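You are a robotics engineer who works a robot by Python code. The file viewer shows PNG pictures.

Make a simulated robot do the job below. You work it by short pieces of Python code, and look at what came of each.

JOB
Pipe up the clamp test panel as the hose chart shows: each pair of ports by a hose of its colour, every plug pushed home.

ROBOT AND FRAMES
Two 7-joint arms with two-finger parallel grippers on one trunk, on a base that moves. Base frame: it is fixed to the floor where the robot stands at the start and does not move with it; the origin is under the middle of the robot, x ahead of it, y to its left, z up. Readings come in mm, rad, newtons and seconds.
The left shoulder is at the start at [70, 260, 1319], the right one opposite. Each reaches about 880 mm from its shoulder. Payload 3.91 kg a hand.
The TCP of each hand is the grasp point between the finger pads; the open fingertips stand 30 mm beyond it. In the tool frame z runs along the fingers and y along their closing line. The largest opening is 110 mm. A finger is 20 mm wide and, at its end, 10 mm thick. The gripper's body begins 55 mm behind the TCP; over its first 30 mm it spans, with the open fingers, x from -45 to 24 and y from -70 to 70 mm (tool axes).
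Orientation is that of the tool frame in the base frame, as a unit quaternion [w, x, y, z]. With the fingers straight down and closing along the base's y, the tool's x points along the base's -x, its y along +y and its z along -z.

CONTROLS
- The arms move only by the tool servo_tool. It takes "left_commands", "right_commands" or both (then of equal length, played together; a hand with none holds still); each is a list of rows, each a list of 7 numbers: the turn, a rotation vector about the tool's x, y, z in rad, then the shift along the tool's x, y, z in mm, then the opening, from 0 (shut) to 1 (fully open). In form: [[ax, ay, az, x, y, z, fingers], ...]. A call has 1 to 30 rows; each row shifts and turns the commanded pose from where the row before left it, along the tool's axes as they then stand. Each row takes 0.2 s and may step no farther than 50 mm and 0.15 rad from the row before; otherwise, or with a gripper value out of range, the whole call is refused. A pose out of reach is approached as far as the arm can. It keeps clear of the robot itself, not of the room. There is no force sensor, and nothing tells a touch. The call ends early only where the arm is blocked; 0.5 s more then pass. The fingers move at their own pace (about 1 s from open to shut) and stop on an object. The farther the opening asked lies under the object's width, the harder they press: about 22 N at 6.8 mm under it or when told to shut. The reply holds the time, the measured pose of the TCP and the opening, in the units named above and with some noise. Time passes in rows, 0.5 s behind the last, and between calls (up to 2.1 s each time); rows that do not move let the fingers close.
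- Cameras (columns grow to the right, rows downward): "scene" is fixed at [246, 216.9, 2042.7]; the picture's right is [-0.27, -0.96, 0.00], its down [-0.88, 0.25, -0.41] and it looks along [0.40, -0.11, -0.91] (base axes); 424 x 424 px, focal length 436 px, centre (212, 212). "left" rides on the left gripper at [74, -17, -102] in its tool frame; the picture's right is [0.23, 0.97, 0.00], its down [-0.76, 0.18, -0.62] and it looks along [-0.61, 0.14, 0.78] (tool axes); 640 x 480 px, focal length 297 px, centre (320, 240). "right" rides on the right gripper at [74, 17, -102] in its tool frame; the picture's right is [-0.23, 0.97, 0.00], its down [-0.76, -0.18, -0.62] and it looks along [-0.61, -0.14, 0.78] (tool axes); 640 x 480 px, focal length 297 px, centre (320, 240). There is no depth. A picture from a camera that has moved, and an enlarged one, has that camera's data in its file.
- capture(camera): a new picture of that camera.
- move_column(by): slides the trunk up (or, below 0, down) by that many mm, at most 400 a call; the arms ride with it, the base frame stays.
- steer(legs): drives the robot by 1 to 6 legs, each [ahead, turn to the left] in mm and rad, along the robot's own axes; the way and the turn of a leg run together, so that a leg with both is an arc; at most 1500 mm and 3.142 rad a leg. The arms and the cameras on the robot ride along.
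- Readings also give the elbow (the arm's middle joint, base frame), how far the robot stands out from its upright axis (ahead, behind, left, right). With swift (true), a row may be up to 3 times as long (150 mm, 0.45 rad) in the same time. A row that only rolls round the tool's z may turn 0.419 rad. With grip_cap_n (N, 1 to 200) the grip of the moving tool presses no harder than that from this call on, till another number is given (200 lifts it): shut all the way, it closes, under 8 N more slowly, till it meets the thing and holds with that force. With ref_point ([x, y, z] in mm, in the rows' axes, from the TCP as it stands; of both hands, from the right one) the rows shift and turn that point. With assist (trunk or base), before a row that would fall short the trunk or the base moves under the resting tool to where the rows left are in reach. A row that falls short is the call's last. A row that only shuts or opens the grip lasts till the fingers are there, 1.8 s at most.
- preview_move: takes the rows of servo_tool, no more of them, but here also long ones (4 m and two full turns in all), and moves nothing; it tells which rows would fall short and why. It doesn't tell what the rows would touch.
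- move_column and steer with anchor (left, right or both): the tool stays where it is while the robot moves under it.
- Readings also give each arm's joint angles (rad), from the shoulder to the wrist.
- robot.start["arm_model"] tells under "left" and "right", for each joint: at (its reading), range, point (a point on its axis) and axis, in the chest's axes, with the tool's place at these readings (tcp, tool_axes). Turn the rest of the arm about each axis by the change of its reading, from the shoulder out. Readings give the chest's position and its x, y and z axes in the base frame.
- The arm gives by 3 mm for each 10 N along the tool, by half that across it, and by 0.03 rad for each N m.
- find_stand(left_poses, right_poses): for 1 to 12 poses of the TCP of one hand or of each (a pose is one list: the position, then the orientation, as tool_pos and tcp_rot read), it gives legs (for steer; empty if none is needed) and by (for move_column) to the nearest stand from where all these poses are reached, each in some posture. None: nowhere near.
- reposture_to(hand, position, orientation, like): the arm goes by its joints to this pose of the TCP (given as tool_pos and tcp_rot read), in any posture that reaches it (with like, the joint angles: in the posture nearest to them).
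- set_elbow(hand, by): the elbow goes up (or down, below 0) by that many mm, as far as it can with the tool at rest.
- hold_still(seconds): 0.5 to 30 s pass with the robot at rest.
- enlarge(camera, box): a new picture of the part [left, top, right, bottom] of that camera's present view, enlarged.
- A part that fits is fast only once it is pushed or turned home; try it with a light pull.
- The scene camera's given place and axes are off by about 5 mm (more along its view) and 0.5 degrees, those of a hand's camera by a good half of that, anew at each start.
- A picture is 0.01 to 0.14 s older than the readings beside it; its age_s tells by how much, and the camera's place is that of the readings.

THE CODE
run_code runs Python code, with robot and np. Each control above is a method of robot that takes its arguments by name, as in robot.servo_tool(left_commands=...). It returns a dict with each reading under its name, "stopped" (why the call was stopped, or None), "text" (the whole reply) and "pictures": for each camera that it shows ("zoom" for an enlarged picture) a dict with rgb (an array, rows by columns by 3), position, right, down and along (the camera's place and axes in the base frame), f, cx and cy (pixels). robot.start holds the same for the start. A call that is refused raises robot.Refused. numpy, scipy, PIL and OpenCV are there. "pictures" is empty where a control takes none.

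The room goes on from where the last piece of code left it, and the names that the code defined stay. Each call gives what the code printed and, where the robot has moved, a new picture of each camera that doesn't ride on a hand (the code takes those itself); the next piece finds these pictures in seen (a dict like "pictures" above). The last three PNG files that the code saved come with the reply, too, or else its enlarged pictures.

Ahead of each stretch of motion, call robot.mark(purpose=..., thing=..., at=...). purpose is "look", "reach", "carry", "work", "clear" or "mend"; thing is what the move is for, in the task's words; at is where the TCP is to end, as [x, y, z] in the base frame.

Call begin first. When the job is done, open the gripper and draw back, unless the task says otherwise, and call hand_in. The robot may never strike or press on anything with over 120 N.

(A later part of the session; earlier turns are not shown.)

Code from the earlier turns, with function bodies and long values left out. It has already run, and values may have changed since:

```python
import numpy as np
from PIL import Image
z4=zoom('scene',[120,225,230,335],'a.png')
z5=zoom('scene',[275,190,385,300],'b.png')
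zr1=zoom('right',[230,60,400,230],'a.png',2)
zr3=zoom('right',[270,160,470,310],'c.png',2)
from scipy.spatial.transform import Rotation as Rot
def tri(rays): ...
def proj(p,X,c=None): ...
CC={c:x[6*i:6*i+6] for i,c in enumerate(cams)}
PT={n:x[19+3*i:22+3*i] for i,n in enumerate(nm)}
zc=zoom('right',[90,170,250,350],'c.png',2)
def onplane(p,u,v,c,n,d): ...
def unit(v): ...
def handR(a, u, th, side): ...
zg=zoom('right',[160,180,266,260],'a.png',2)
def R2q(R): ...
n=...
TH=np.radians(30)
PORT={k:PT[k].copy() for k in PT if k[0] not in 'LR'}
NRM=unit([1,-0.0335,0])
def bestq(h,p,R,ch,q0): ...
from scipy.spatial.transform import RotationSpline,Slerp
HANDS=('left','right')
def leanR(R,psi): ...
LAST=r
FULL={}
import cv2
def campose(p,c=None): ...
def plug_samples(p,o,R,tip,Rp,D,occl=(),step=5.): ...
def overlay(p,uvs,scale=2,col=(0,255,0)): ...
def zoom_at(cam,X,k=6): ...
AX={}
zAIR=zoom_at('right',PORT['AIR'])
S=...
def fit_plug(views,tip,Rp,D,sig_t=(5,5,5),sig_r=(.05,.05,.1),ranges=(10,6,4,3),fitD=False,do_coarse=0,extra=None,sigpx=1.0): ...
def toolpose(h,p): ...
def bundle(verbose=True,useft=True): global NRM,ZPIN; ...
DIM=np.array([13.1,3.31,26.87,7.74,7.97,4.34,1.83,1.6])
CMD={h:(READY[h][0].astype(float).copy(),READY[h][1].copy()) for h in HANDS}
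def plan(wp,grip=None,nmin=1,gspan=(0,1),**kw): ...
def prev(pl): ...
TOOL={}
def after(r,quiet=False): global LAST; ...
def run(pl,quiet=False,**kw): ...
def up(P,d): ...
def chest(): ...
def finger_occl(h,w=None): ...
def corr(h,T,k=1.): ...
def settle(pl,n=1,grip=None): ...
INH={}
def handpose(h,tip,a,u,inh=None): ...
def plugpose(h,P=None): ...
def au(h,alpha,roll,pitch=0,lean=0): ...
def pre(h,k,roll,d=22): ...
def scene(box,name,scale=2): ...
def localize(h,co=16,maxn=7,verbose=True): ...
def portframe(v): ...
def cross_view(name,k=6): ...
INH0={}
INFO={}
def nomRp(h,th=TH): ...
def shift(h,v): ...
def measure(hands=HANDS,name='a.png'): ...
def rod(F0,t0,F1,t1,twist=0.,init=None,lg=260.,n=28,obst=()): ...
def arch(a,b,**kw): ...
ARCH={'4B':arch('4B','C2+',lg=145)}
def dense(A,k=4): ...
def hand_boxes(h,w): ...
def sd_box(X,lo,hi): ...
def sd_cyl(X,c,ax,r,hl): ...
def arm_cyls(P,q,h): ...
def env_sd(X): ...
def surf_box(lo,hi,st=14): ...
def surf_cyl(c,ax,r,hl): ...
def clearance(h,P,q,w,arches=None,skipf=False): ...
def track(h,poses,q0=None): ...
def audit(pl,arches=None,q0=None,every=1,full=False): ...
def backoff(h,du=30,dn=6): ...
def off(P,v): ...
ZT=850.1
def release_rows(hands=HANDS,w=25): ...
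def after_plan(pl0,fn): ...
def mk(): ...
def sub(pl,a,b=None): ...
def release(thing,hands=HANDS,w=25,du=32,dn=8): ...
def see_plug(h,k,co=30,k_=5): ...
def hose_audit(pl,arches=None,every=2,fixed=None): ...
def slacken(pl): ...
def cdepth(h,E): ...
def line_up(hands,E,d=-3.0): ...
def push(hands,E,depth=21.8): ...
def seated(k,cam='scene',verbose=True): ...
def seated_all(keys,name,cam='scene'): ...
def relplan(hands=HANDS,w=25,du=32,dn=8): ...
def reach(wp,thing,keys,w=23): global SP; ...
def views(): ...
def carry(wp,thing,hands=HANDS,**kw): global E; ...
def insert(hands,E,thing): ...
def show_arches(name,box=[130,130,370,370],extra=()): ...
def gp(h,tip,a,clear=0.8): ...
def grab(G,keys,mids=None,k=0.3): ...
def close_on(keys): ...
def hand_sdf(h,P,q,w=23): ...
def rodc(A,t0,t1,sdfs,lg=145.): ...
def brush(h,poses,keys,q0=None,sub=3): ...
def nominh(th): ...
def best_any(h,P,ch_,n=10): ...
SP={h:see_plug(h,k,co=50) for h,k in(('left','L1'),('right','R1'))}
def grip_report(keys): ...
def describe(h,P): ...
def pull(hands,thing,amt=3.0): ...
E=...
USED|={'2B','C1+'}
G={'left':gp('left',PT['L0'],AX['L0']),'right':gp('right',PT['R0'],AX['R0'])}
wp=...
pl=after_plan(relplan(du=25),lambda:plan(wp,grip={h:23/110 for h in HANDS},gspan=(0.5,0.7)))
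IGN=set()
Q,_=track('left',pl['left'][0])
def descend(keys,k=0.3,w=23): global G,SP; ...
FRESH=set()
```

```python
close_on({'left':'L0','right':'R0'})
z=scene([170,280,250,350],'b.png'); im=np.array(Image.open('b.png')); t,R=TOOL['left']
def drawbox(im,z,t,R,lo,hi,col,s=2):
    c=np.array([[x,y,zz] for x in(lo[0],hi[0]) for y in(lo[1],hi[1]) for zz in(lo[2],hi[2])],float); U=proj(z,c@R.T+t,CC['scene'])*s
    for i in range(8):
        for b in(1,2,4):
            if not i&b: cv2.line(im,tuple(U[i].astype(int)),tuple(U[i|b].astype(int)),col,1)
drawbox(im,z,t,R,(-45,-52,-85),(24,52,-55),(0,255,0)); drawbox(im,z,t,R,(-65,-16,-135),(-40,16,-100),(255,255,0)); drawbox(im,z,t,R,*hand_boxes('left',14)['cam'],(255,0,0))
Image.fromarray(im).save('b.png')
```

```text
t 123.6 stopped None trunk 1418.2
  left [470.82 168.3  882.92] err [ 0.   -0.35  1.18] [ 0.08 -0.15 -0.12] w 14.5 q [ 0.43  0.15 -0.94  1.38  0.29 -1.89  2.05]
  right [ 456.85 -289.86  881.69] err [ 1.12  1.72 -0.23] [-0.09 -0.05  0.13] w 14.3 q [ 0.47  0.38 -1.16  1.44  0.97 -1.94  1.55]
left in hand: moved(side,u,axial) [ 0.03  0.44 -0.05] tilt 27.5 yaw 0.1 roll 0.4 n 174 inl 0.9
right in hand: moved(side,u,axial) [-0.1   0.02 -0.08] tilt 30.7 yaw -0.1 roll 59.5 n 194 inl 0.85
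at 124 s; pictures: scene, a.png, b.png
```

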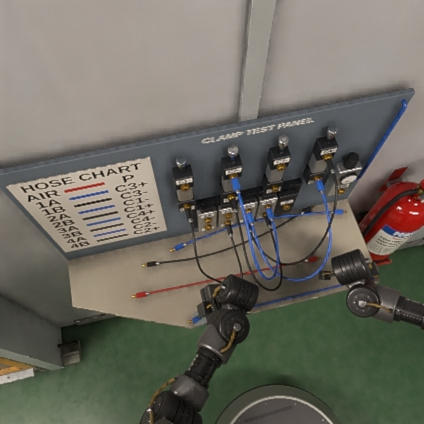

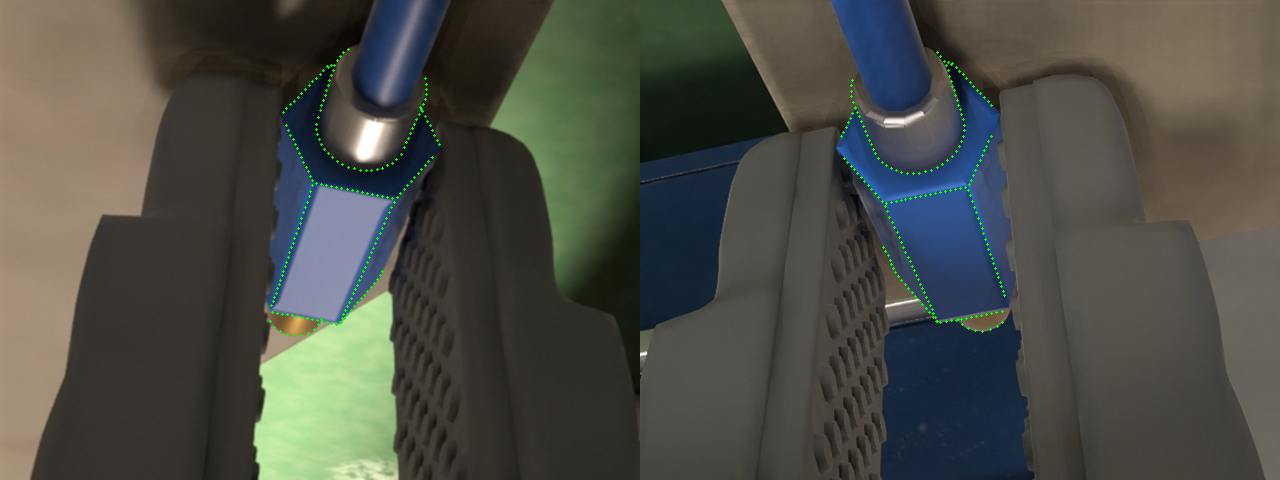

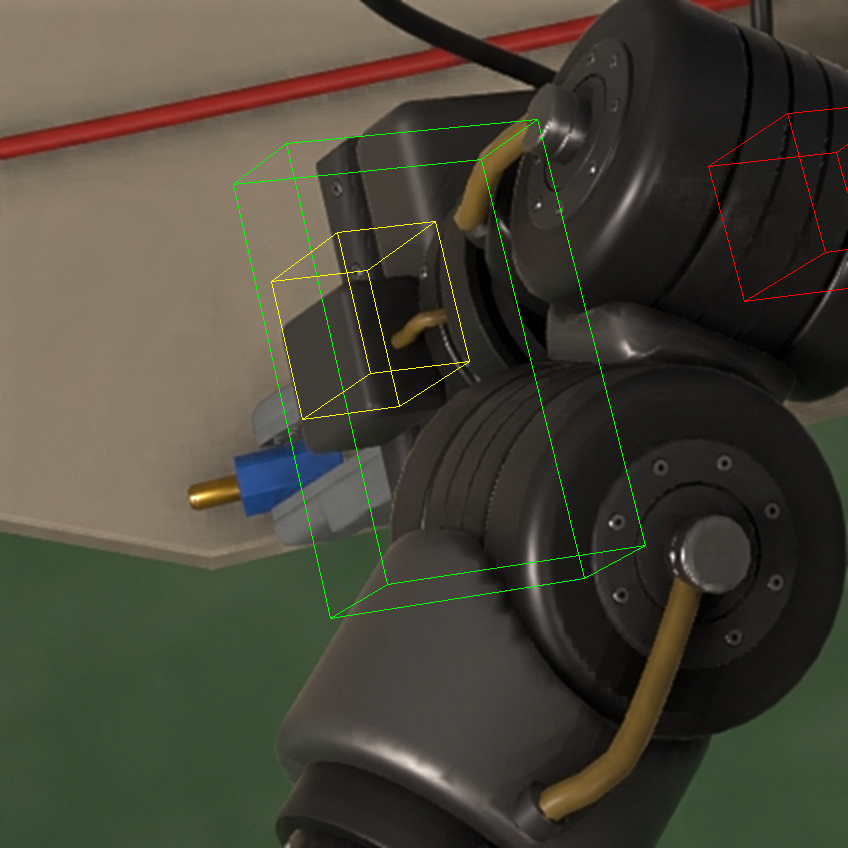

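```python
def hand_boxes(h,w):
    sy=-17 if h=='left' else 17; w=w/2
    return dict(fing=((-10,-w-10,-55),(10,w+10,30)),fing2=((-11,-w-17,-55),(11,w+17,10)),rail=((-26,-52,-112),(26,52,-55)),body=((-60,-24,-128),(0,24,-78)),cam=((64,sy-17,-130),(102,sy+17,-92)),stalk=((35,sy*0.5-10,-140),(75,sy*0.5+10,-115)))
tL,aL=plugpose('left');tR,aR=plugpose('right')
wp={'left':[handpose('left',tL+[-3,5,22],*au('left',4,7,-3)),handpose('left',(470,222,900),*au('left',22,21,-6)),handpose('left',(485,215,928),*au('left',48,46,-6)),handpose('left',(510,200,960),*au('left',72,70,-2)),handpose('left',(550,185,985),*au('left',86,85)),handpose('left',(600,170,1000),*au('left',90,90)),handpose('left',(636,140,1006),*au('left',91,90)),handpose('left',(650,85,1008),*au('left',91.6,90)),pre('left','2A',90,16)],
    'right':[handpose('right',tR+[-3,8,22],*au('right',4,-8,-3)),handpose('right',(450,-305,905),*au('right',22,-24,-6)),handpose('right',(460,-270,950),*au('right',48,-44,-6)),handpose('right',(470,-205,1045),*au('right',80,-66,0)),handpose('right',(490,-85,1180),*au('right',106,-76,8)),handpose('right',(530,60,1245),*au('right',110,-64,10)),handpose('right',(590,143,1230),*au('right',100,-46,6)),handpose('right',(635,148,1214),*au('right',93,-41,1)),pre('right','C1-',-40,14)]}
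pl=slacken(plan(wp)); audit(pl,every=2); sh=hose_audit(pl,every=3); prev(pl);
```

```text
slack added [1, 0, 0, 0, 0, 2, 4, 7, 10, 13, 17, 21, 26, 32, 38, 44, 47, 47, 46, 41, 32, 21, 7, 0, 0, 0, 0, 0, 0, 0, 0]
left ik True min margin 0.11 end q [ 0.75  0.44 -1.4   1.09  0.19  0.6   2.5 ]
   env  10(fing) 30 38 45 52 59 68 79 92 104 98 91 90 61 37 21
   hose -16(2B:flange) -14(2B:rail) 5 20 31 45 59 50 43 36 38 53 65 46 -4(2B:cam) -9(2B:cam)
right ik True min margin 0.06 end q [ 1.43  0.04 -1.37  1.45 -0.94 -0.56  2.9 ]
   env  9(fing) 31 45 61 79 103 133 167 180 163 127 121 117 99 65 33
   hose 2(3A:w6) 45 82 96 103 97 70 46 34 44 37 64 47 51 37 32
0: chord 445 mid(444,-58,852) low 0 arch 962B own 58
3: chord 440 mid(421,-46,873) low 29 arch 812B own 60
6: chord 428 mid(389,-36,896) low 55 arch 812B own 61
9: chord 407 mid(363,-28,918) low 68 arch 792B own 62
12: chord 380 mid(342,-21,942) low 83 arch 722B own 62
15: chord 347 mid(329,-13,969) low 100 arch 573A own 62
18: chord 316 mid(333,2,1010) low 120 arch 472B own 63
21: chord 303 mid(352,35,1051) low 133 arch 432B own 62
24: chord 267 mid(384,83,1072) low 147 arch 182B own 61
27: chord 225 mid(409,111,1078) low 150 arch 112B own 57
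30: chord 228 mid(453,120,1090) low 153 arch 374B own 23
preview n=31: every row is in reach
at 124 s; pictures: scene
```

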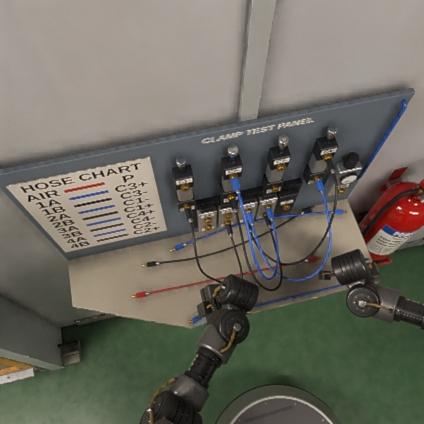

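```python
TG={'left':'2A','right':'C1-'}
carry(wp,'blue hose to ports 2A and C1-',vmax=32.)
```

```text
slack added [1, 0, 0, 0, 0, 1, 4, 7, 10, 13, 17, 21, 26, 31, 37, 43, 46, 47, 47, 44, 39, 30, 21, 8, 0, 0, 0, 0, 0, 0, 0, 0, 0]
preview n=34: every row is in reach
t 131.5 stopped None trunk 1418.1
  left [ 618.95   68.27 1008.99] err [ 0.62 -1.27  0.91] [-0.07  0.   -0.16] w 14.5 q [ 0.82  0.44 -1.62  1.06  0.42  0.57  2.67]
  right [ 621.14  132.44 1231.08] err [0.8  0.43 0.2 ] [-0.23  0.08  0.21] w 14.3 q [ 1.4   0.04 -1.3   1.45 -0.97 -0.59  2.86]
left in hand: moved(side,u,axial) [-0.01  0.37  0.31] tilt 26.7 yaw 0.1 roll 0.0 n 170 inl 0.84
left 2A tip rel port (in,left,up) [-14.37  -0.6    0.35] axis deg [ 0.64 -0.03] give [ 0.65 -1.26  0.91]
right in hand: moved(side,u,axial) [0.04 0.17 0.26] tilt 30.0 yaw -0.3 roll 59.4 n 189 inl 0.87
right C1- tip rel port (in,left,up) [-12.85   1.06   0.2 ] axis deg [-0.4   0.35] give [0.79 0.46 0.2 ]
at 132 s; pictures: scene, a.png, b.png, c.png
```

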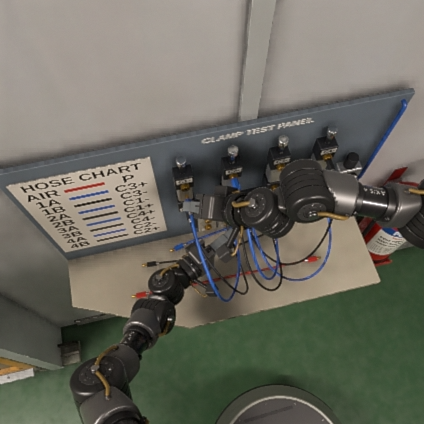

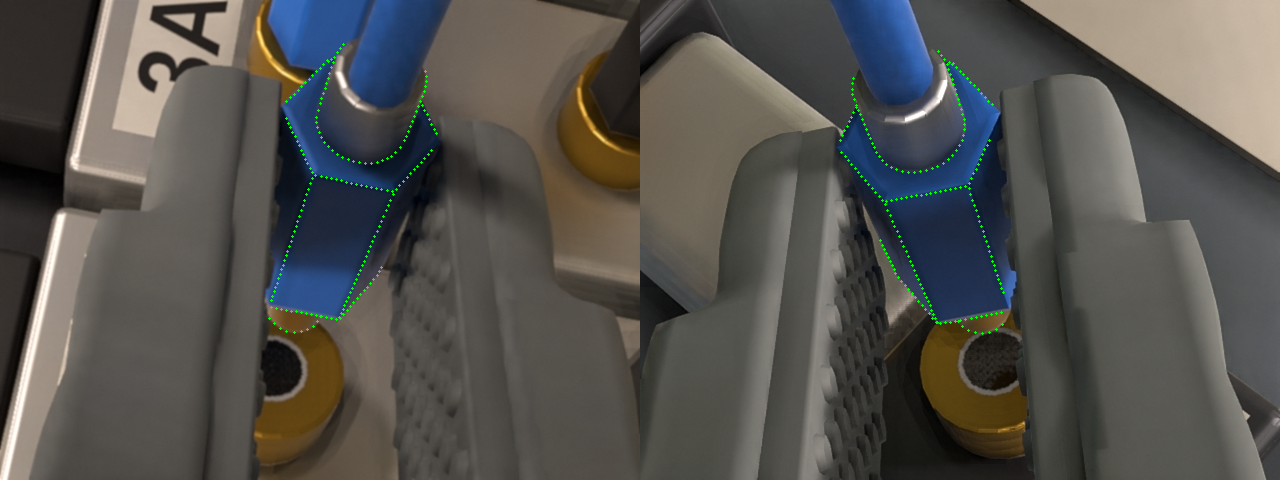

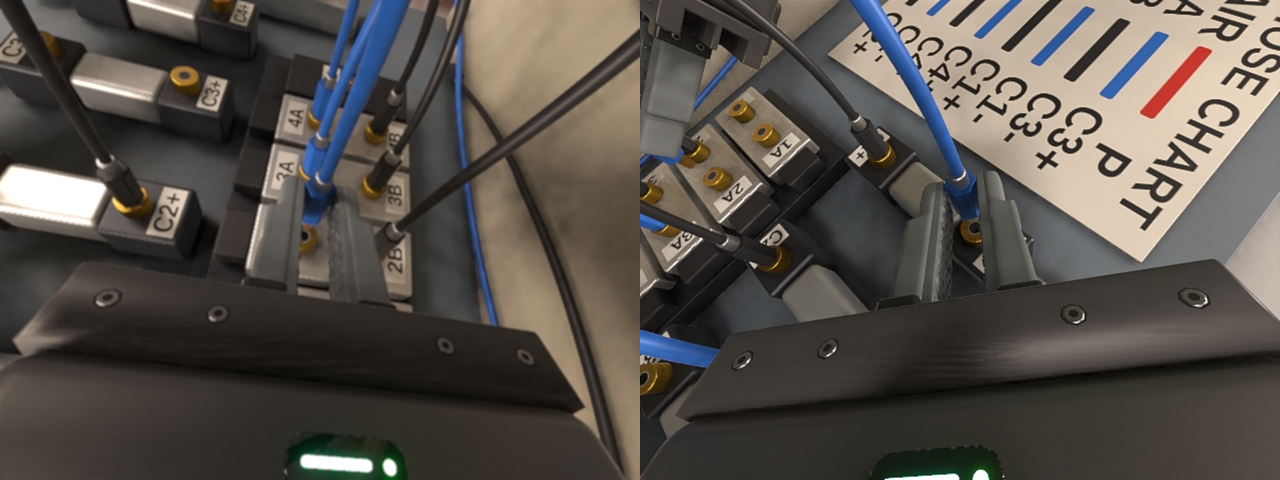

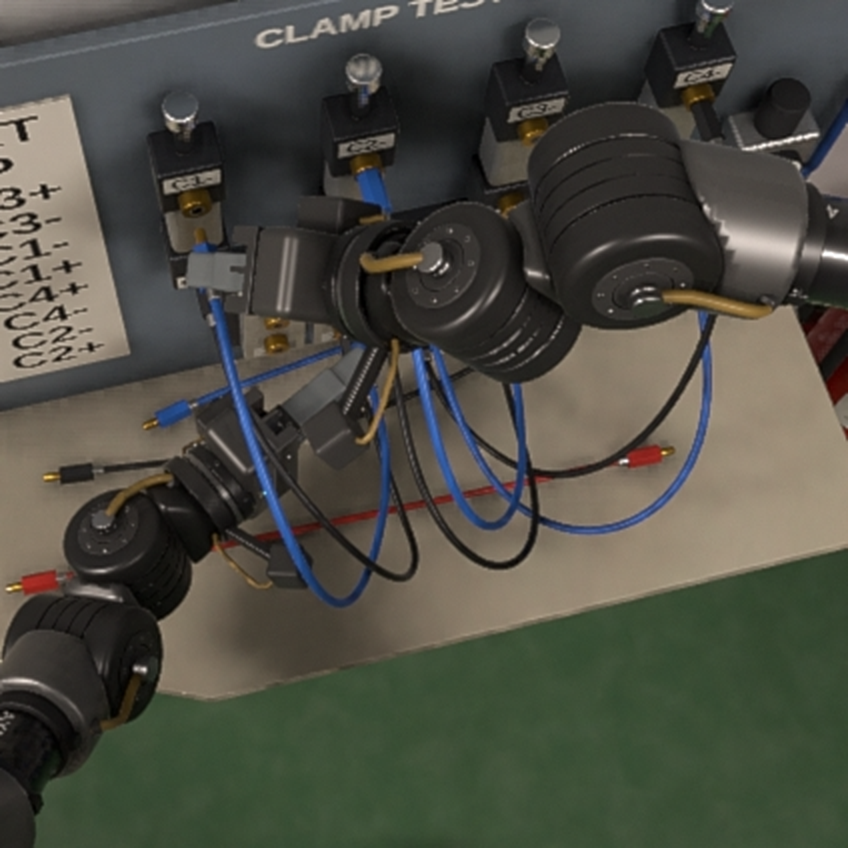

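```python
for k in('2B','3B','3A','C2+'): seated(k,'left')
for k in('C1+','C2+'): seated(k,'right')
pv=prev(plan({h:[shift(h,[37,0,0])] for h in HANDS},nmin=4))
if 'every row' in pv['text']:
    E,ok=insert(HANDS,E,'the blue plugs in 2A and C1-'); print(ok); seated('2A','right')
```

```text
2B left depth [12.74  0.02 -0.04] n 74 inl 0.92 sd 0.42
3B left depth [13.99 -0.06  0.16] n 168 inl 0.94 sd 0.28
3A left depth [14.1  -0.01  0.18] n 99 inl 0.91 sd 0.4
C2+ left depth [13.16  0.04  0.05] n 240 inl 0.97 sd 0.22
C1+ right depth [13.54  0.02  0.05] n 213 inl 0.93 sd 0.2
C2+ right depth [13.05  0.14  0.01] n 283 inl 0.97 sd 0.18
preview n=4: every row is in reach
-- line up
left in hand: moved(side,u,axial) [0.31 0.64 0.72] tilt 26.7 yaw 0.2 roll 0.4 n 169 inl 0.88
left 2A tip rel port (in,left,up) [-1.96  1.58 -0.5 ] axis deg [ 0.11 -0.02] give [0.53 0.19 1.12]
right in hand: moved(side,u,axial) [-1.62  0.45  0.18] tilt 29.9 yaw -0.3 roll 59.5 n 195 inl 0.89
right C1- tip rel port (in,left,up) [-1.95 -0.94 -0.58] axis deg [-0.4  -0.04] give [1.42 2.99 0.76]
NOT ALIGNED
False
2A right depth [10.84  0.08 -0.02] n 50 inl 0.98 sd 0.19
at 133 s; pictures: scene, a.png
```

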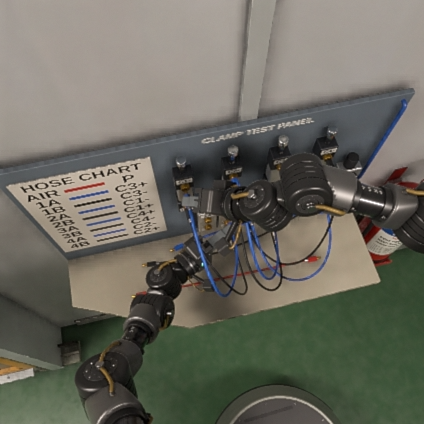

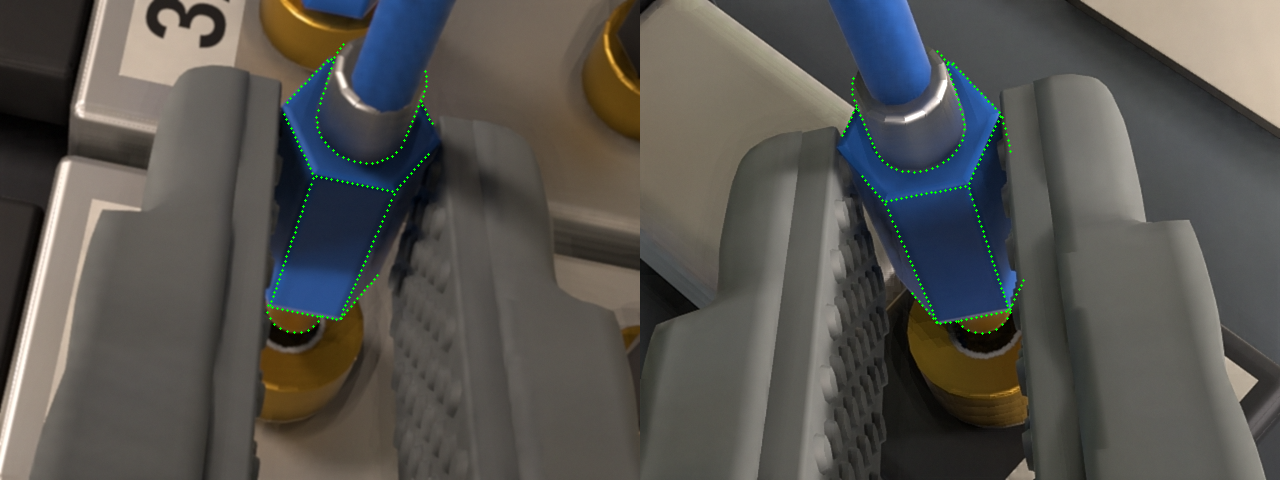

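```python
for h in HANDS:
    z=zoom_at(h,plugpose(h)[0],5); p=robot.capture(camera=h)['pictures'][h]; print(h,FULL[h]['position'],z['position'],p['position'],FULL[h]['age_s'],z['age_s'])
after(LAST); 
for h in HANDS: localize(h)
E=measure(); cross_view('b.png')
```

```text
left [ 520.9  132.3 1025.5] [ 520.7  132.1 1023.4] [ 520.7  132.1 1023.4] 0.116 0.128
right [ 516.9  116.5 1282.6] [ 516.5  115.2 1281.9] [ 516.5  115.2 1281.9] 0.112 0.11
t 132.8 stopped None trunk 1418.0
  left [ 630.98   70.23 1006.59] err [ 0.32 -0.03 -1.11] [-0.14  0.03 -0.05] w 14.5 q [ 0.83  0.41 -1.6   0.99  0.41  0.62  2.69]
  right [ 632.27  131.93 1231.01] err [1.11 1.59 0.07] [-0.06  0.13 -0.18] w 14.3 q [ 1.37  0.03 -1.24  1.39 -0.99 -0.59  2.78]
left fix [0.58 0.82 0.85] [-0.05  0.01  0.03] ['C3+'] res 0.3
right fix [ 0.21  0.03 -0.02] [ 0.01 -0.02 -0.01] ['1A', '2A', '1B'] res 0.2
left in hand: moved(side,u,axial) [-0.    0.29  0.03] tilt 26.7 yaw 0.2 roll 0.5 n 177 inl 0.87
left 2A tip rel port (in,left,up) [-3.08  1.7  -0.54] axis deg [ 0.08 -0.05] give [ 0.32 -0.02 -1.11]
right in hand: moved(side,u,axial) [-0.14  0.18  0.31] tilt 30.0 yaw -0.3 roll 59.6 n 191 inl 0.89
right C1- tip rel port (in,left,up) [-1.76  0.23 -0.2 ] axis deg [-0.39 -0.1 ] give [1.07 1.63 0.07]
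at 133 s; pictures: a.png, b.png
```

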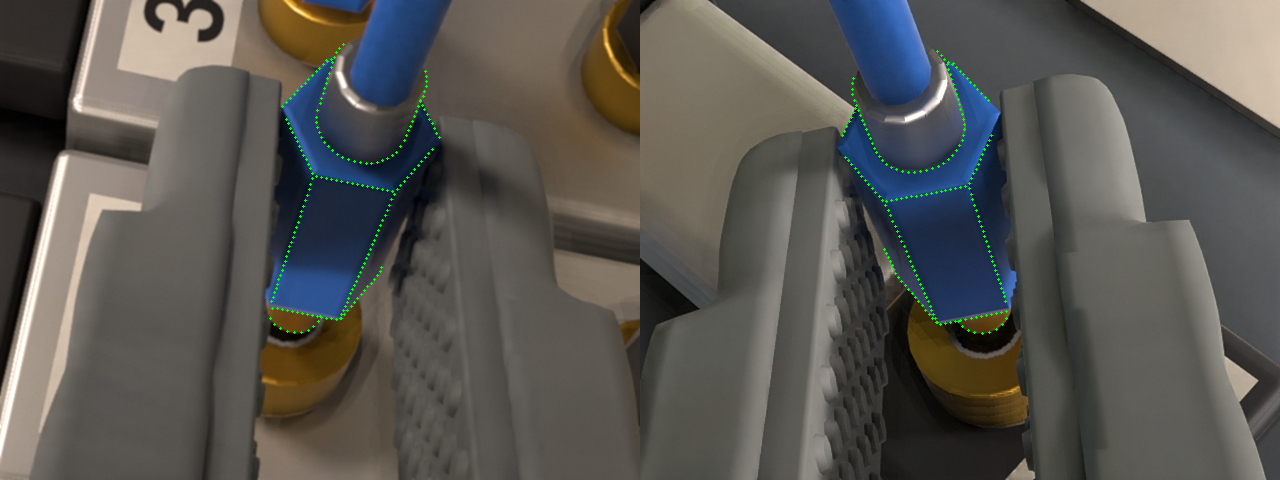

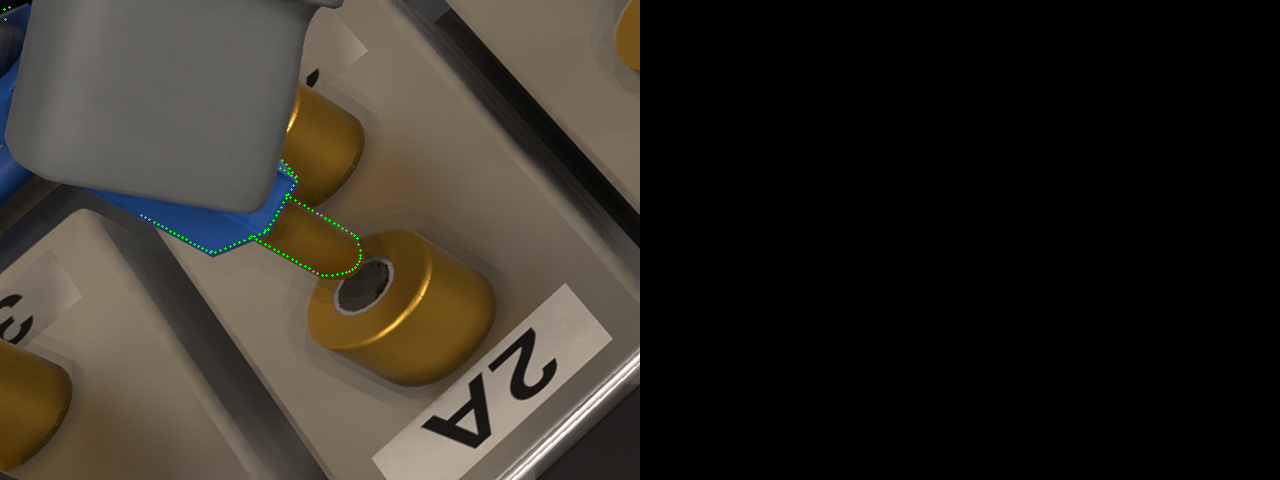

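```python
def meas_inhand(h,co=14,sig_t=(1.0,0.45,1.5),sig_r=(.05,.05,.3),rolls=(0,),k=5,w=None,verbose=True):
    t,R=TOOL[h]; tip,Rp=INH0[h]; z=zoom_at(h,t+R@(tip-18*Rp[:,2]),k)
    TOOL[h]=toolpose(h,z); t,R=TOOL[h]; FULL[h]=dict(FULL[h],position=z['position'],right=z['right'],down=z['down'],along=z['along'])
    o,Rc=campose(z,CC[h]); oc=finger_occl(h,w); best=None
    def extra(tt,Rq):
        a=(tt-30*Rq[:,2]-t)@R[:,1]; return np.array([a/0.7,(Rq[:,2]@R[:,1])/0.03])
    for ro in rolls:
        res=fit_plug([(z,o,Rc,oc)],t+R@tip,R@Rp@Rot.from_rotvec([0,0,ro]).as_matrix(),DIM,sig_t=sig_t,sig_r=sig_r,do_coarse=co,ranges=(12,8,6,4,3,3),extra=extra,sigpx=1.6)
        if best is None or res[3]['inl']*res[3]['n']>best[3]['inl']*best[3]['n']: best=res
    tt,Rq,_,inf=best; new=((tt-t)@R,R.T@Rq); a=new[1][:,2]
    if verbose: print(h,'in hand: moved(side,u,axial)',(new[0]-tip)@Rp,'tilt',np.degrees(np.arctan2(a[2],-a[0])).round(1),'yaw',np.degrees(a[1]).round(1),'inl',round(inf['inl'],2))
    INH[h]=new; INFO[h]=inf
    return overlay(z,plug_samples(z,o,Rc,tt,Rq,DIM,oc)[1],1)
def push(hands,E,depth=22.,kl=0.9):
    poses={}
    for h in hands:
        D=depth-cdepth(h,E); big=np.hypot(*E[h][1:])>1.0
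        s=np.array([0 if big else .04,.06 if big else .12,.22,.36,.5,.64,.77,.88,.96,1.,1.])
        poses[h]=([shift(h,[D*a,-kl*E[h][1],-kl*E[h][2]]) for a in s],np.zeros(len(s)))
    run(poses,quiet=True); return measure(hands)
def finish(hands,E,thing):
    print('-- push'); E=push(hands,E)
    if any(E[h][0]<11.8 or portframe(TOOL[h][0]-CMD[h][0])[0]>-6 for h in hands): print('NOT HOME'); return E,False
    D={h:E[h][0] for h in hands}
    print('-- pull'); E=pull(hands,thing); return E,all(E[h][0]>D[h]-1.0 for h in hands)
E,ok=finish(HANDS,E,'the blue plugs in 2A and C1-'); print(ok); seated('2A','right'); cross_view('b.png')
```

```text
-- push
left in hand: moved(side,u,axial) [0.22 0.29 0.02] tilt 26.7 yaw 0.4 inl 0.92
left 2A tip rel port (in,left,up) [13.31  0.1  -0.32] axis deg [-0.38 -0.53] give [-8.93  0.23 -0.29]
right in hand: moved(side,u,axial) [-0.5   0.6   0.58] tilt 29.0 yaw -0.8 inl 0.88
right C1- tip rel port (in,left,up) [12.54 -0.21  0.65] axis deg [-0.68 -0.51] give [-9.76  0.86  1.1 ]
-- pull
left in hand: moved(side,u,axial) [0.22 0.29 0.15] tilt 26.6 yaw 0.4 inl 0.9
left 2A tip rel port (in,left,up) [13.63 -0.33  0.14] axis deg [ 0.49 -0.46] give [3.84 0.03 0.46]
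right in hand: moved(side,u,axial) [-0.47  0.55  0.58] tilt 29.1 yaw -0.8 inl 0.84
right C1- tip rel port (in,left,up) [12.42 -0.95  0.39] axis deg [-1.11 -0.  ] give [3.73 1.28 0.53]
True
2A right depth [13.38 -0.01  0.02] n 57 inl 1.0 sd 0.14
at 136 s; pictures: scene, a.png, b.png
```

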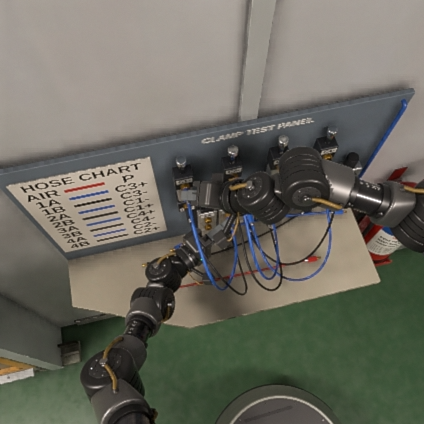

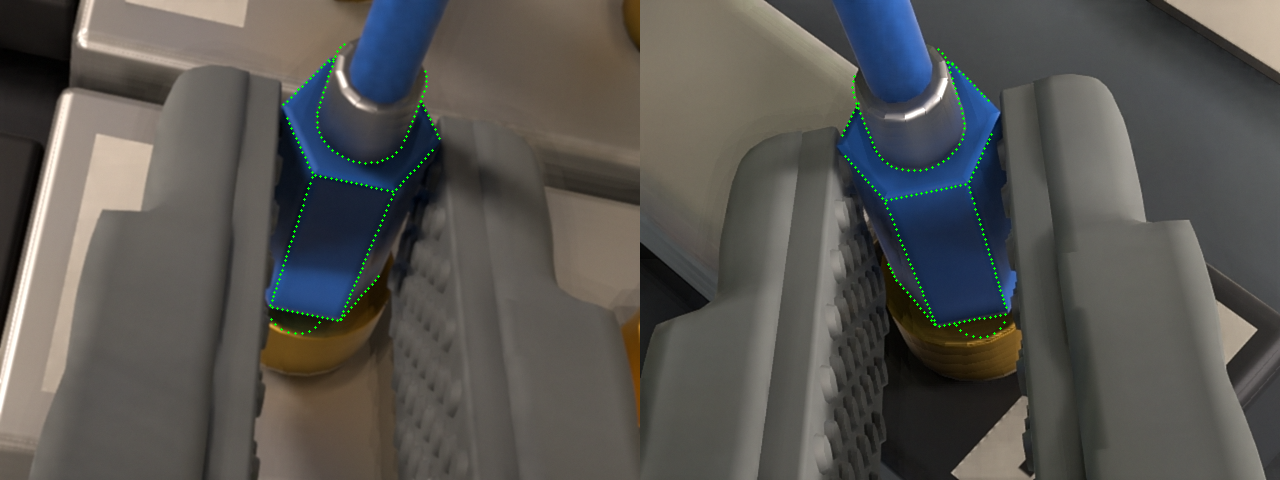

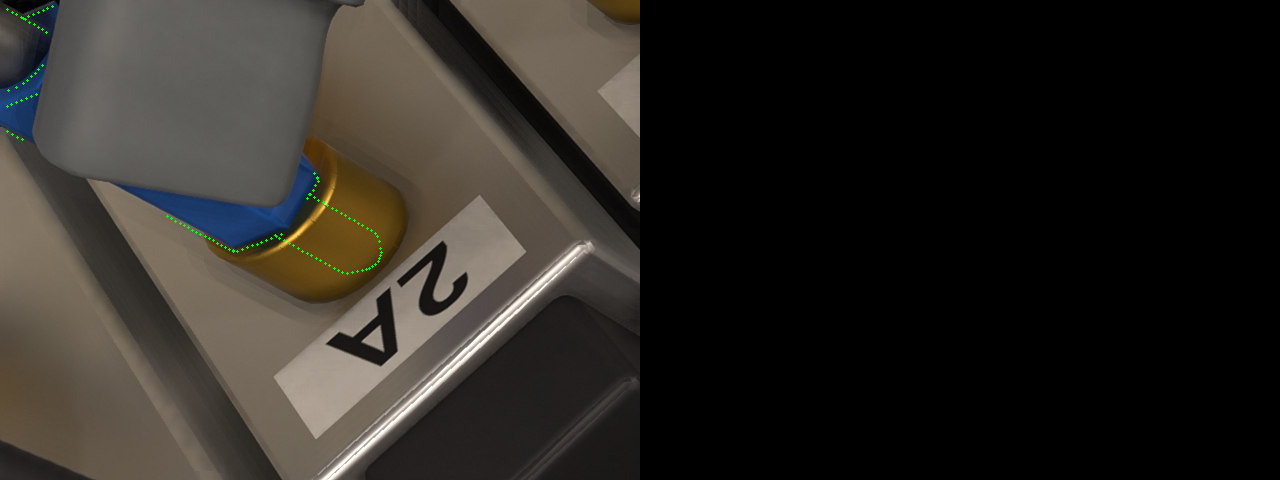

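```python
USED|={'2A','C1-'}; ARCH['2A']=arch('2A','C1-',lg=145)
import glob; print(sorted(glob.glob('*scene*'))[:8])
Rst=dict(zg,f=297.1,cx=320.,cy=240.)
def cray(p,u,v,c): o,R=campose(p,CC[c]); return o,unit(R@np.array([(u-p['cx'])/p['f'],(v-p['cy'])/p['f'],1.]))
for a,b in(((407,203),(186,200)),((380,255),(228,135))): print(tri([cray(S,*a,'scene'),cray(Rst,*b,'right')]))
for nme,uv in dict(gauge=(672,238),redtip=(345,480),blacktip=(440,355),ring=(552,303)).items():
    print(nme,[onplane(zc,uv[0]/2,uv[1]/2,CC['right'],[1,0,0],x).round() for x in(640,680)])
# regulator outline from the right camera's first look
n=np.array([1,-0.029,0]); 
for d in(10,13):
    print(d,[onplane(zAIR,*uv,CC['right'],n,673.7+d).round() for uv in((185,8),(65,385))])
print([onplane(zr3,u/2,v/2,CC['right'],n,673.7+12).round() for u,v in((105,440),(288,413),(68,735),(280,705),(582,268),(735,242),(928,205))])
# R7
print(tri([cray(z5,302/2,131/2,'scene'),cray(zr1,660/2,804/2,'right')]),onplane(z5,196/2,182/2,CC['scene'],[0,0,1],ZPIN),onplane(z5,302/2,131/2,CC['scene'],[0,0,1],ZPIN))
for uv in((150,207),(80,245),(0,295)): print(onplane(z5,uv[0]/2,uv[1]/2,CC['scene'],[0,0,1],ZT+3))
print([onplane(z5,u/2,v/2,CC['scene'],[0,0,1],ZT).round(1) for u,v in((553,70),(400,100),(812,703))])
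```

```text
[]
Traceback (most recent call last):
  File "code82", line 6, in <module>
    for a,b in(((407,203),(186,200)),((380,255),(228,135))): print(tri([cray(S,*a,'scene'),cray(Rst,*b,'right')]))
                                                                        ~~~~^^^^^^^^^^^^^^
  File "code82", line 5, in cray
    def cray(p,u,v,c): o,R=campose(p,CC[c]); return o,unit(R@np.array([(u-p['cx'])/p['f'],(v-p['cy'])/p['f'],1.]))
                           ~~~~~~~^^^^^^^^^
  File "code20", line 19, in campose
    R=camR(p);o=np.array(p['position'],float)
  File "code6", line 6, in camR
    M=np.array([p['right'],p['down'],p['along']],float).T
                ~^^^^^^^^^
IndexError: only integers, slices (`:`), ellipsis (`...`), numpy.newaxis (`None`) and integer or boolean arrays are valid indices
at 136 s; pictures: none, as the robot has not moved
```

```python
S0=robot.start['pictures']['scene']
for a,b in(((407,203),(186,200)),((380,255),(228,135))): print(tri([cray(S0,*a,'scene'),cray(Rst,*b,'right')]))
for nme,uv in dict(gauge=(672,238),redtip=(345,480),blacktip=(440,355),ring=(552,303)).items():
    print(nme,[onplane(zc,uv[0]/2,uv[1]/2,CC['right'],[1,0,0],x).round() for x in(640,680)])
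n=np.array([1,-0.029,0]); 
for d in(10,13):
    print(d,[onplane(zAIR,*uv,CC['right'],n,673.7+d).round() for uv in((185,8),(65,385))])
print([onplane(zr3,u/2,v/2,CC['right'],n,673.7+12).round() for u,v in((105,440),(288,413),(68,735),(280,705),(582,268),(735,242),(928,205))])
print(tri([cray(z5,302/2,131/2,'scene'),cray(zr1,660/2,804/2,'right')]),onplane(z5,196/2,182/2,CC['scene'],[0,0,1],ZPIN),onplane(z5,302/2,131/2,CC['scene'],[0,0,1],ZPIN))
for uv in((150,207),(80,245),(0,295)): print(onplane(z5,uv[0]/2,uv[1]/2,CC['scene'],[0,0,1],ZT+3))
print([onplane(z5,u/2,v/2,CC['scene'],[0,0,1],ZT).round(1) for u,v in((553,70),(400,100),(812,703))])
print([onplane(z4,u/2,v/2,CC['scene'],[0,0,1],ZT).round(1) for u,v in((543,790),(0,695),(0,183),(600,62))])
```

```text
(array([ 684.23, -602.78,  734.83]), [np.float64(10.479822250885142), np.float64(10.479822250885398)])
(array([ 534.39, -414.45,  762.22]), [np.float64(0.95864113748079), np.float64(0.9586411374807797)])
gauge [array([ 640., -553.,  896.]), array([ 680., -609.,  817.])]
redtip [array([ 640., -628., 1029.]), array([ 680., -695.,  969.])]
blacktip [array([ 640., -631.,  954.]), array([ 680., -698.,  883.])]
ring [array([ 640., -593.,  930.]), array([ 680., -654.,  857.])]
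10 [array([ 677., -240.,  982.]), array([ 675., -296.,  982.])]
13 [array([ 680., -240.,  981.]), array([ 678., -297.,  981.])]
[array([ 677., -296.,  980.]), array([ 679., -238.,  982.]), array([ 677., -294., 1109.]), array([ 679., -239., 1110.]), array([ 682., -142.,  929.]), array([683., -94., 929.]), array([685., -33., 927.])]
(array([ 702.35, -237.39,  861.86]), [np.float64(0.32792428433021703), np.float64(0.32792428433001625)]) [ 694.71 -191.96  856.87] [ 704.56 -239.52  856.87]
[ 690.74 -172.33  853.1 ]
[ 682.62 -140.8   853.1 ]
[ 670.86 -104.29  853.1 ]
[array([ 706.4, -347.8,  850.1]), array([ 709.8, -284.3,  850.1]), array([ 442. , -339.8,  850.1])]
[array([457.7, 206.5, 850.1]), array([539.5, 383. , 850.1]), array([728. , 349.1, 850.1]), array([716.7, 119.3, 850.1])]
at 136 s; pictures: none, as the robot has not moved
```

```python
def env_sd(X):
    d=X[...,0]-0.029*X[...,1]; Y=np.stack([d,X[...,1],X[...,2]],-1); p0=673.7; out=[]
    B=[((440,-345,ZT-20),(760,500,ZT)),((715,-347,ZT),(760,500,1360)),((p0+10,-145,927),(720,122,1065)),((697,-158,935),(720,135,1065)),((p0+10,-298,980),(720,-237,1160)),((p0-1,-290,1045),(720,-246,1092)),((703,-340,1025),(720,-295,1360))]
    B+=[((p0+10,y-20,1085),(720,y+20,1300)) for y in(146.7,38.7,-69.2,-177.2)]
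    for lo,hi in B: out.append(sd_box(Y,lo,hi))
    for k in PORT: out.append(sd_cyl(X,PORT[k]+(6*NRM if k not in USED else -11*NRM),NRM,9.8,6 if k not in USED else 23) if k not in IGN else out[0])
    out.append(np.linalg.norm(np.stack([X[...,0]-660,X[...,1]+600,np.clip(X[...,2]-900,0,None)],-1),axis=-1)-100)
    return np.min(out,0)
def lean_grasp(tip,a,th,psi,w=21.,clear=0.4):
    a=unit([a[0],a[1],0]); s=unit(np.cross(a,[0,0,1])); s=-s if s[0]>0 else s
    th,psi=np.radians(th),np.radians(psi); u=np.cos(psi)*np.array([0,0,1.])+np.sin(psi)*s; R=handR(a,u,th,1)
    d=(ZPIN-ZT-clear-np.sin(psi)*(w/2+9))/np.cos(psi); ax=np.array([tip[0],tip[1],ZPIN])-(17 if th>-0.3 else 19)*a
    return (ax-d*u-R@np.array([-10,0,30.]),R),d
for h,k,c in(('left','L8',((-25,10),(-30,10),(-30,13),(-35,10),(-20,13))),('right','R8',((-35,10),(-40,10),(-40,12),(-45,10),(-30,16),(0,22)))):
    for th,psi in c:
        P,d=lean_grasp(PT[k],AX[k],th,psi); q,e,mg,J=bestq(h,P[0],P[1],chest(),np.array([0.7,0.3,-0.8,0.9,-0.3,-0.7,2.2])); en,ar=clearance(h,P,q,21); ka=min(ar,key=ar.get)
        print(h,th,psi,'depth',round(d,1),'mg',round(mg,2),'e',round(e,1),q,{k_:round(v) for k_,v in en.items() if v<25},ka,round(ar[ka]))
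```

```text
left -25 10 depth 3.0 mg 0.42 e 0.0 [ 0.77  0.02  0.23  0.51 -0.58 -1.02  2.08] {'fing': 0, 'fing2': 11, 'rail': 2, 'cam': 8} 2B:cam 68
left -30 10 depth 3.0 mg 0.4 e 0.0 [ 0.77  0.    0.42  0.49 -0.54 -1.05  1.88] {'fing': 0, 'fing2': 12, 'rail': 4, 'cam': 22} 2B:cam 68
left -30 13 depth 2.0 mg 0.45 e 0.0 [ 0.74  0.04  0.27  0.52 -0.69 -0.94  2.08] {'fing': 0, 'fing2': 14, 'rail': 9, 'cam': 23} 2B:cam 67
left -35 10 depth 3.0 mg 0.38 e 0.0 [ 0.78 -0.02  0.63  0.46 -0.43 -1.1   1.64] {'fing': 0, 'fing2': 13, 'rail': 5} 2B:cam 73
left -20 13 depth 2.0 mg 0.46 e 0.0 [ 0.73  0.06 -0.04  0.61 -0.67 -0.94  2.35] {'fing': 0, 'fing2': 12, 'rail': 5, 'cam': 4} 2B:w6 47
right -35 10 depth 3.0 mg 0.45 e 0.0 [ 0.81  0.08  0.9   0.48 -0.17 -1.27  1.18] {'fing': 0, 'fing2': 14, 'rail': 5, 'cam': -3} 3A:cam 140
right -40 10 depth 3.0 mg 0.19 e 0.4 [ 0.89  0.17  1.03  0.23  0.   -1.2   0.94] {'fing': 0, 'fing2': 13, 'rail': 6, 'cam': 6} 3A:cam 152
right -40 12 depth 2.4 mg 0.37 e 0.0 [ 0.85  0.1   1.06  0.41 -0.01 -1.27  0.92] {'fing': 0, 'fing2': 13, 'rail': 10, 'cam': 7} 3A:cam 151
right -45 10 depth 3.0 mg 0.15 e 7.8 [ 0.89  0.2   1.12  0.19  0.   -1.22  0.88] {'fing': 0, 'fing2': 12, 'rail': 8, 'cam': 20} 3A:cam 163
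right -30 16 depth 1.0 mg 0.46 e 0.0 [ 0.72  0.22  0.39  0.5  -0.85 -0.92  2.03] {'fing': 0, 'fing2': 14, 'rail': 15, 'cam': 4} 3A:cam 124
right 0 22 depth -1.0 mg 0.6 e 0.0 [ 0.55  0.2  -0.22  1.01 -0.35 -1.12  2.27] {'fing': 0, 'fing2': 16, 'rail': -3, 'cam': 8, 'flange': 11, 'w6': 24} 3A:w6 54
at 136 s; pictures: none, as the robot has not moved
```

```python
def mixR(R0,R1,s): return Slerp([0,1],Rot.from_matrix([R0,R1]))(s).as_matrix()
LG={'left':lean_grasp(PT['L8'],AX['L8'],-31,13,clear=0.1)[0],'right':lean_grasp(PT['R8'],AX['R8'],-42,13,clear=0.1)[0]}
def hover(P,d,v=(0,0,0)): return (P[0]-d*P[1][:,2]+np.array(v,float),P[1])
RL0=CMD['left'][1]; Rm=handpose('right',(480,-260,1040),*au('right',78,-66))[1]
wp={'left':[(np.array([605,190,995.]),RL0),(np.array([605,265,965.]),mixR(RL0,LG['left'][1],0.5)),hover(LG['left'],55,(-12,15,0)),hover(LG['left'],22)],
    'right':[handpose('right',(590,135,1240),*au('right',100,-46,6)),handpose('right',(530,55,1255),*au('right',110,-64,10)),handpose('right',(500,-100,1215),*au('right',106,-76,8)),handpose('right',(510,-270,1080),*au('right',84,-72)),(np.array([560,-345,955.]),mixR(Rm,LG['right'][1],0.65)),hover(LG['right'],45,(-25,-8,0)),hover(LG['right'],22,(-4,0,0))]}
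pl=after_plan(relplan(du=28,dn=12),lambda:plan(wp,grip={h:21/110 for h in HANDS},gspan=(0.5,0.7)))
IGN={'2A','C1-'}; Qe=audit(pl); IGN=set(); prev(pl); show_arches('a.png')
```

```text
right ik False min margin 0.0 end q [ 1.07  0.33 -1.44  0.03 -0.9   0.77  3.  ]
   env  17 17 23 30 47 66 88 99 109 119 130 121 119 125 140 151 148 149 157 163 168 155 140 121 104 90 78 68 60 53 46 33 21 15
   hose 3(2A:fing) 3(2A:fing) 7 20 22 29 38 53 47 51 63 70 58 60 55 45 55 72 84 96 103 113 126 141 157 154 148 146 148 153 158 167 162 157
left ik True min margin 0.02 end q [ 0.8   0.2  -0.21  0.51 -0.98 -0.6   2.62]
   env  16 11(fing2) 16 22 22 30 42 59 75 85 86 84 83 83 83 83 83 82 81 79 77 75 73 71 69 67 65 63 60 54 38 27 19 15
   hose 3(2A:fing) 3(2A:fing) 5 8 10 22 42 63 81 93 103 110 112 113 113 112 110 107 103 99 95 91 86 82 78 73 70 67 64 62 59 55 54 55
preview n=34: every row is in reach
at 136 s; pictures: scene, a.png
```

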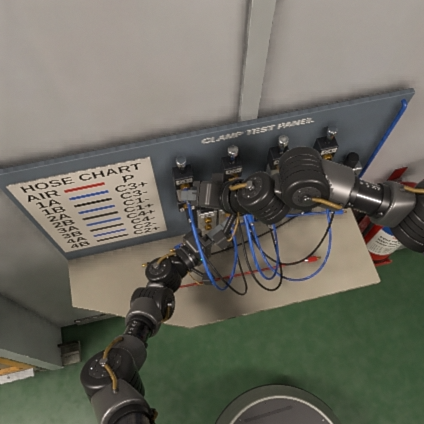

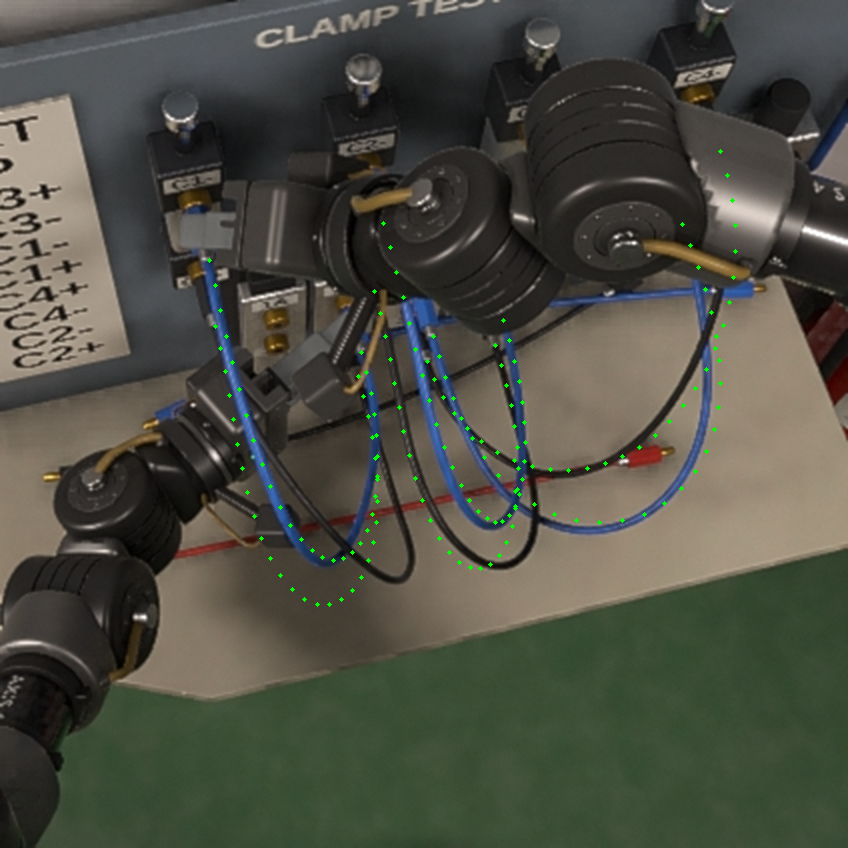

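```python
s_=np.linspace(0,1,29)[:,None]; ARCH['2B']=ARCH['2B']+np.sin(np.pi*s_)**3*np.array([0,-55,18])
wp2={h:wp[h]+[LG[h],off(LG[h],(-30,0,22)),off(LG[h],(-120,0,25))] for h in HANDS}
pl2=after_plan(relplan(du=28,dn=12),lambda:plan(wp2)); prev(pl2)
print(robot.find_stand(left_poses=[LG['left'][0].tolist()+R2q(LG['left'][1])],right_poses=[LG['right'][0].tolist()+R2q(LG['right'][1])])['text'])
for h in HANDS:
    W=LG[h][0]-190*LG[h][1][:,2]; print(h,W,np.linalg.norm(W-[70,260 if h=='left' else -260,1418]))
```

```text
preview n=38: right hand would fall short: row 17, 18 (row 17: joint 7 at its end (1 is at the shoulder); short by 27.0 mm and 0.0 rad; another posture of the arm reaches the last pose; with assist the robot looks for a place from which the rows are in reach)
legs: [[75.0, 0.0]]
by: -200.0
left [ 621.65  284.83 1043.35] 667.3093950304354
right [ 603.33 -439.16 1020.41] 688.9225717853881
at 136 s; pictures: scene
```

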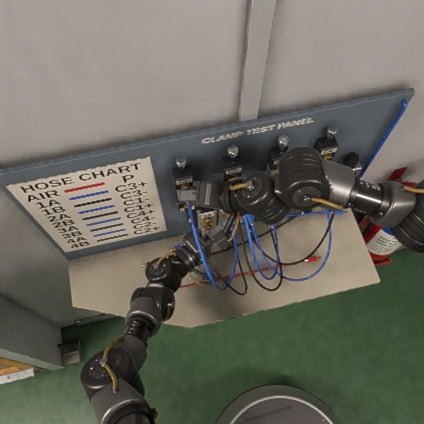

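```python
wpA={'left':[(np.array([605,190,1003.]),RL0),(np.array([600,270,1010.]),mixR(RL0,LG['left'][1],0.45))],
     'right':wp['right'][:3]+[handpose('right',(515,-290,1090),*au('right',84,-74))]}
pl=after_plan(relplan(du=28,dn=12),lambda:plan(wpA)); IGN={'2A','C1-'}; audit(pl,every=2); IGN=set(); pv=prev(pl)
def column(by):
    z0=LAST['chest position'][2]; r=robot.move_column(by=by)
    for h in HANDS: CMD[h]=up(CMD[h],by)
    after(r)
if 'every row' in pv['text']:
    release('plugs in 2A and C1-',du=28,dn=12)
    robot.mark(purpose='reach',thing='plugs of the blue hose for 1A and C3+, which lie by the panel',at=LG['left'][0].tolist())
    run(plan(wpA)); column(-50); show_arches('a.png'); seated_all(['2A','C1-','2B','C1+'],'b.png')
```

```text
right ik True min margin 0.25 end q [ 0.1   1.18 -0.63  1.92 -0.15  0.31  2.3 ]
   env  17 23 47 86 107 128 119 132 151 152 167
   hose 3(2A:fing) 7 21 37 47 59 62 62 48 83 110
left ik True min margin 0.2 end q [ 0.57  0.82 -0.88  1.43 -0.46  0.23  2.8 ]
   env  16 16 22 37 66 90 92 91 89 88 87
   hose 3(2A:fing) 5 28 55 73 87 99 109 117 123 126
preview n=22: every row is in reach
t 142.0 stopped None trunk 1419.1
  left [ 598.43  269.19 1011.08] err [-1.57 -0.81  1.08] [ 0.04  0.17 -0.01] w 25.2 q [ 0.71  0.89 -1.2   1.45 -0.23  0.26  2.94]
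  right [ 469.81 -307.09 1099.55] err [0.37 3.21 2.63] [-0.24 -0.    0.07] w 25.6 q [ 0.23  1.23 -0.83  1.93 -0.04  0.31  2.33]
t 143.3 stopped None trunk 1370.7
  left [599.42 269.34 962.46] err [-0.58 -0.66  2.46] [0.01 0.12 0.05] w 25.2 q [ 0.71  0.88 -1.19  1.44 -0.24  0.27  2.93]
  right [ 470.71 -307.13 1050.16] err [1.27 3.17 3.24] [-0.27 -0.11  0.01] w 25.6 q [ 0.24  1.23 -0.85  1.93 -0.03  0.31  2.33]
2A scene depth [13.06  0.04 -0.  ] n 67 inl 1.0 sd 0.32
C1- scene depth [13.16  0.09 -0.  ] n 86 inl 0.98 sd 0.26
2B scene depth [12.21  0.02 -0.  ] n 60 inl 0.93 sd 0.4
C1+ scene depth [13.1  -0.04  0.  ] n 54 inl 1.0 sd 0.38
at 143 s; pictures: scene, a.png, b.png
```

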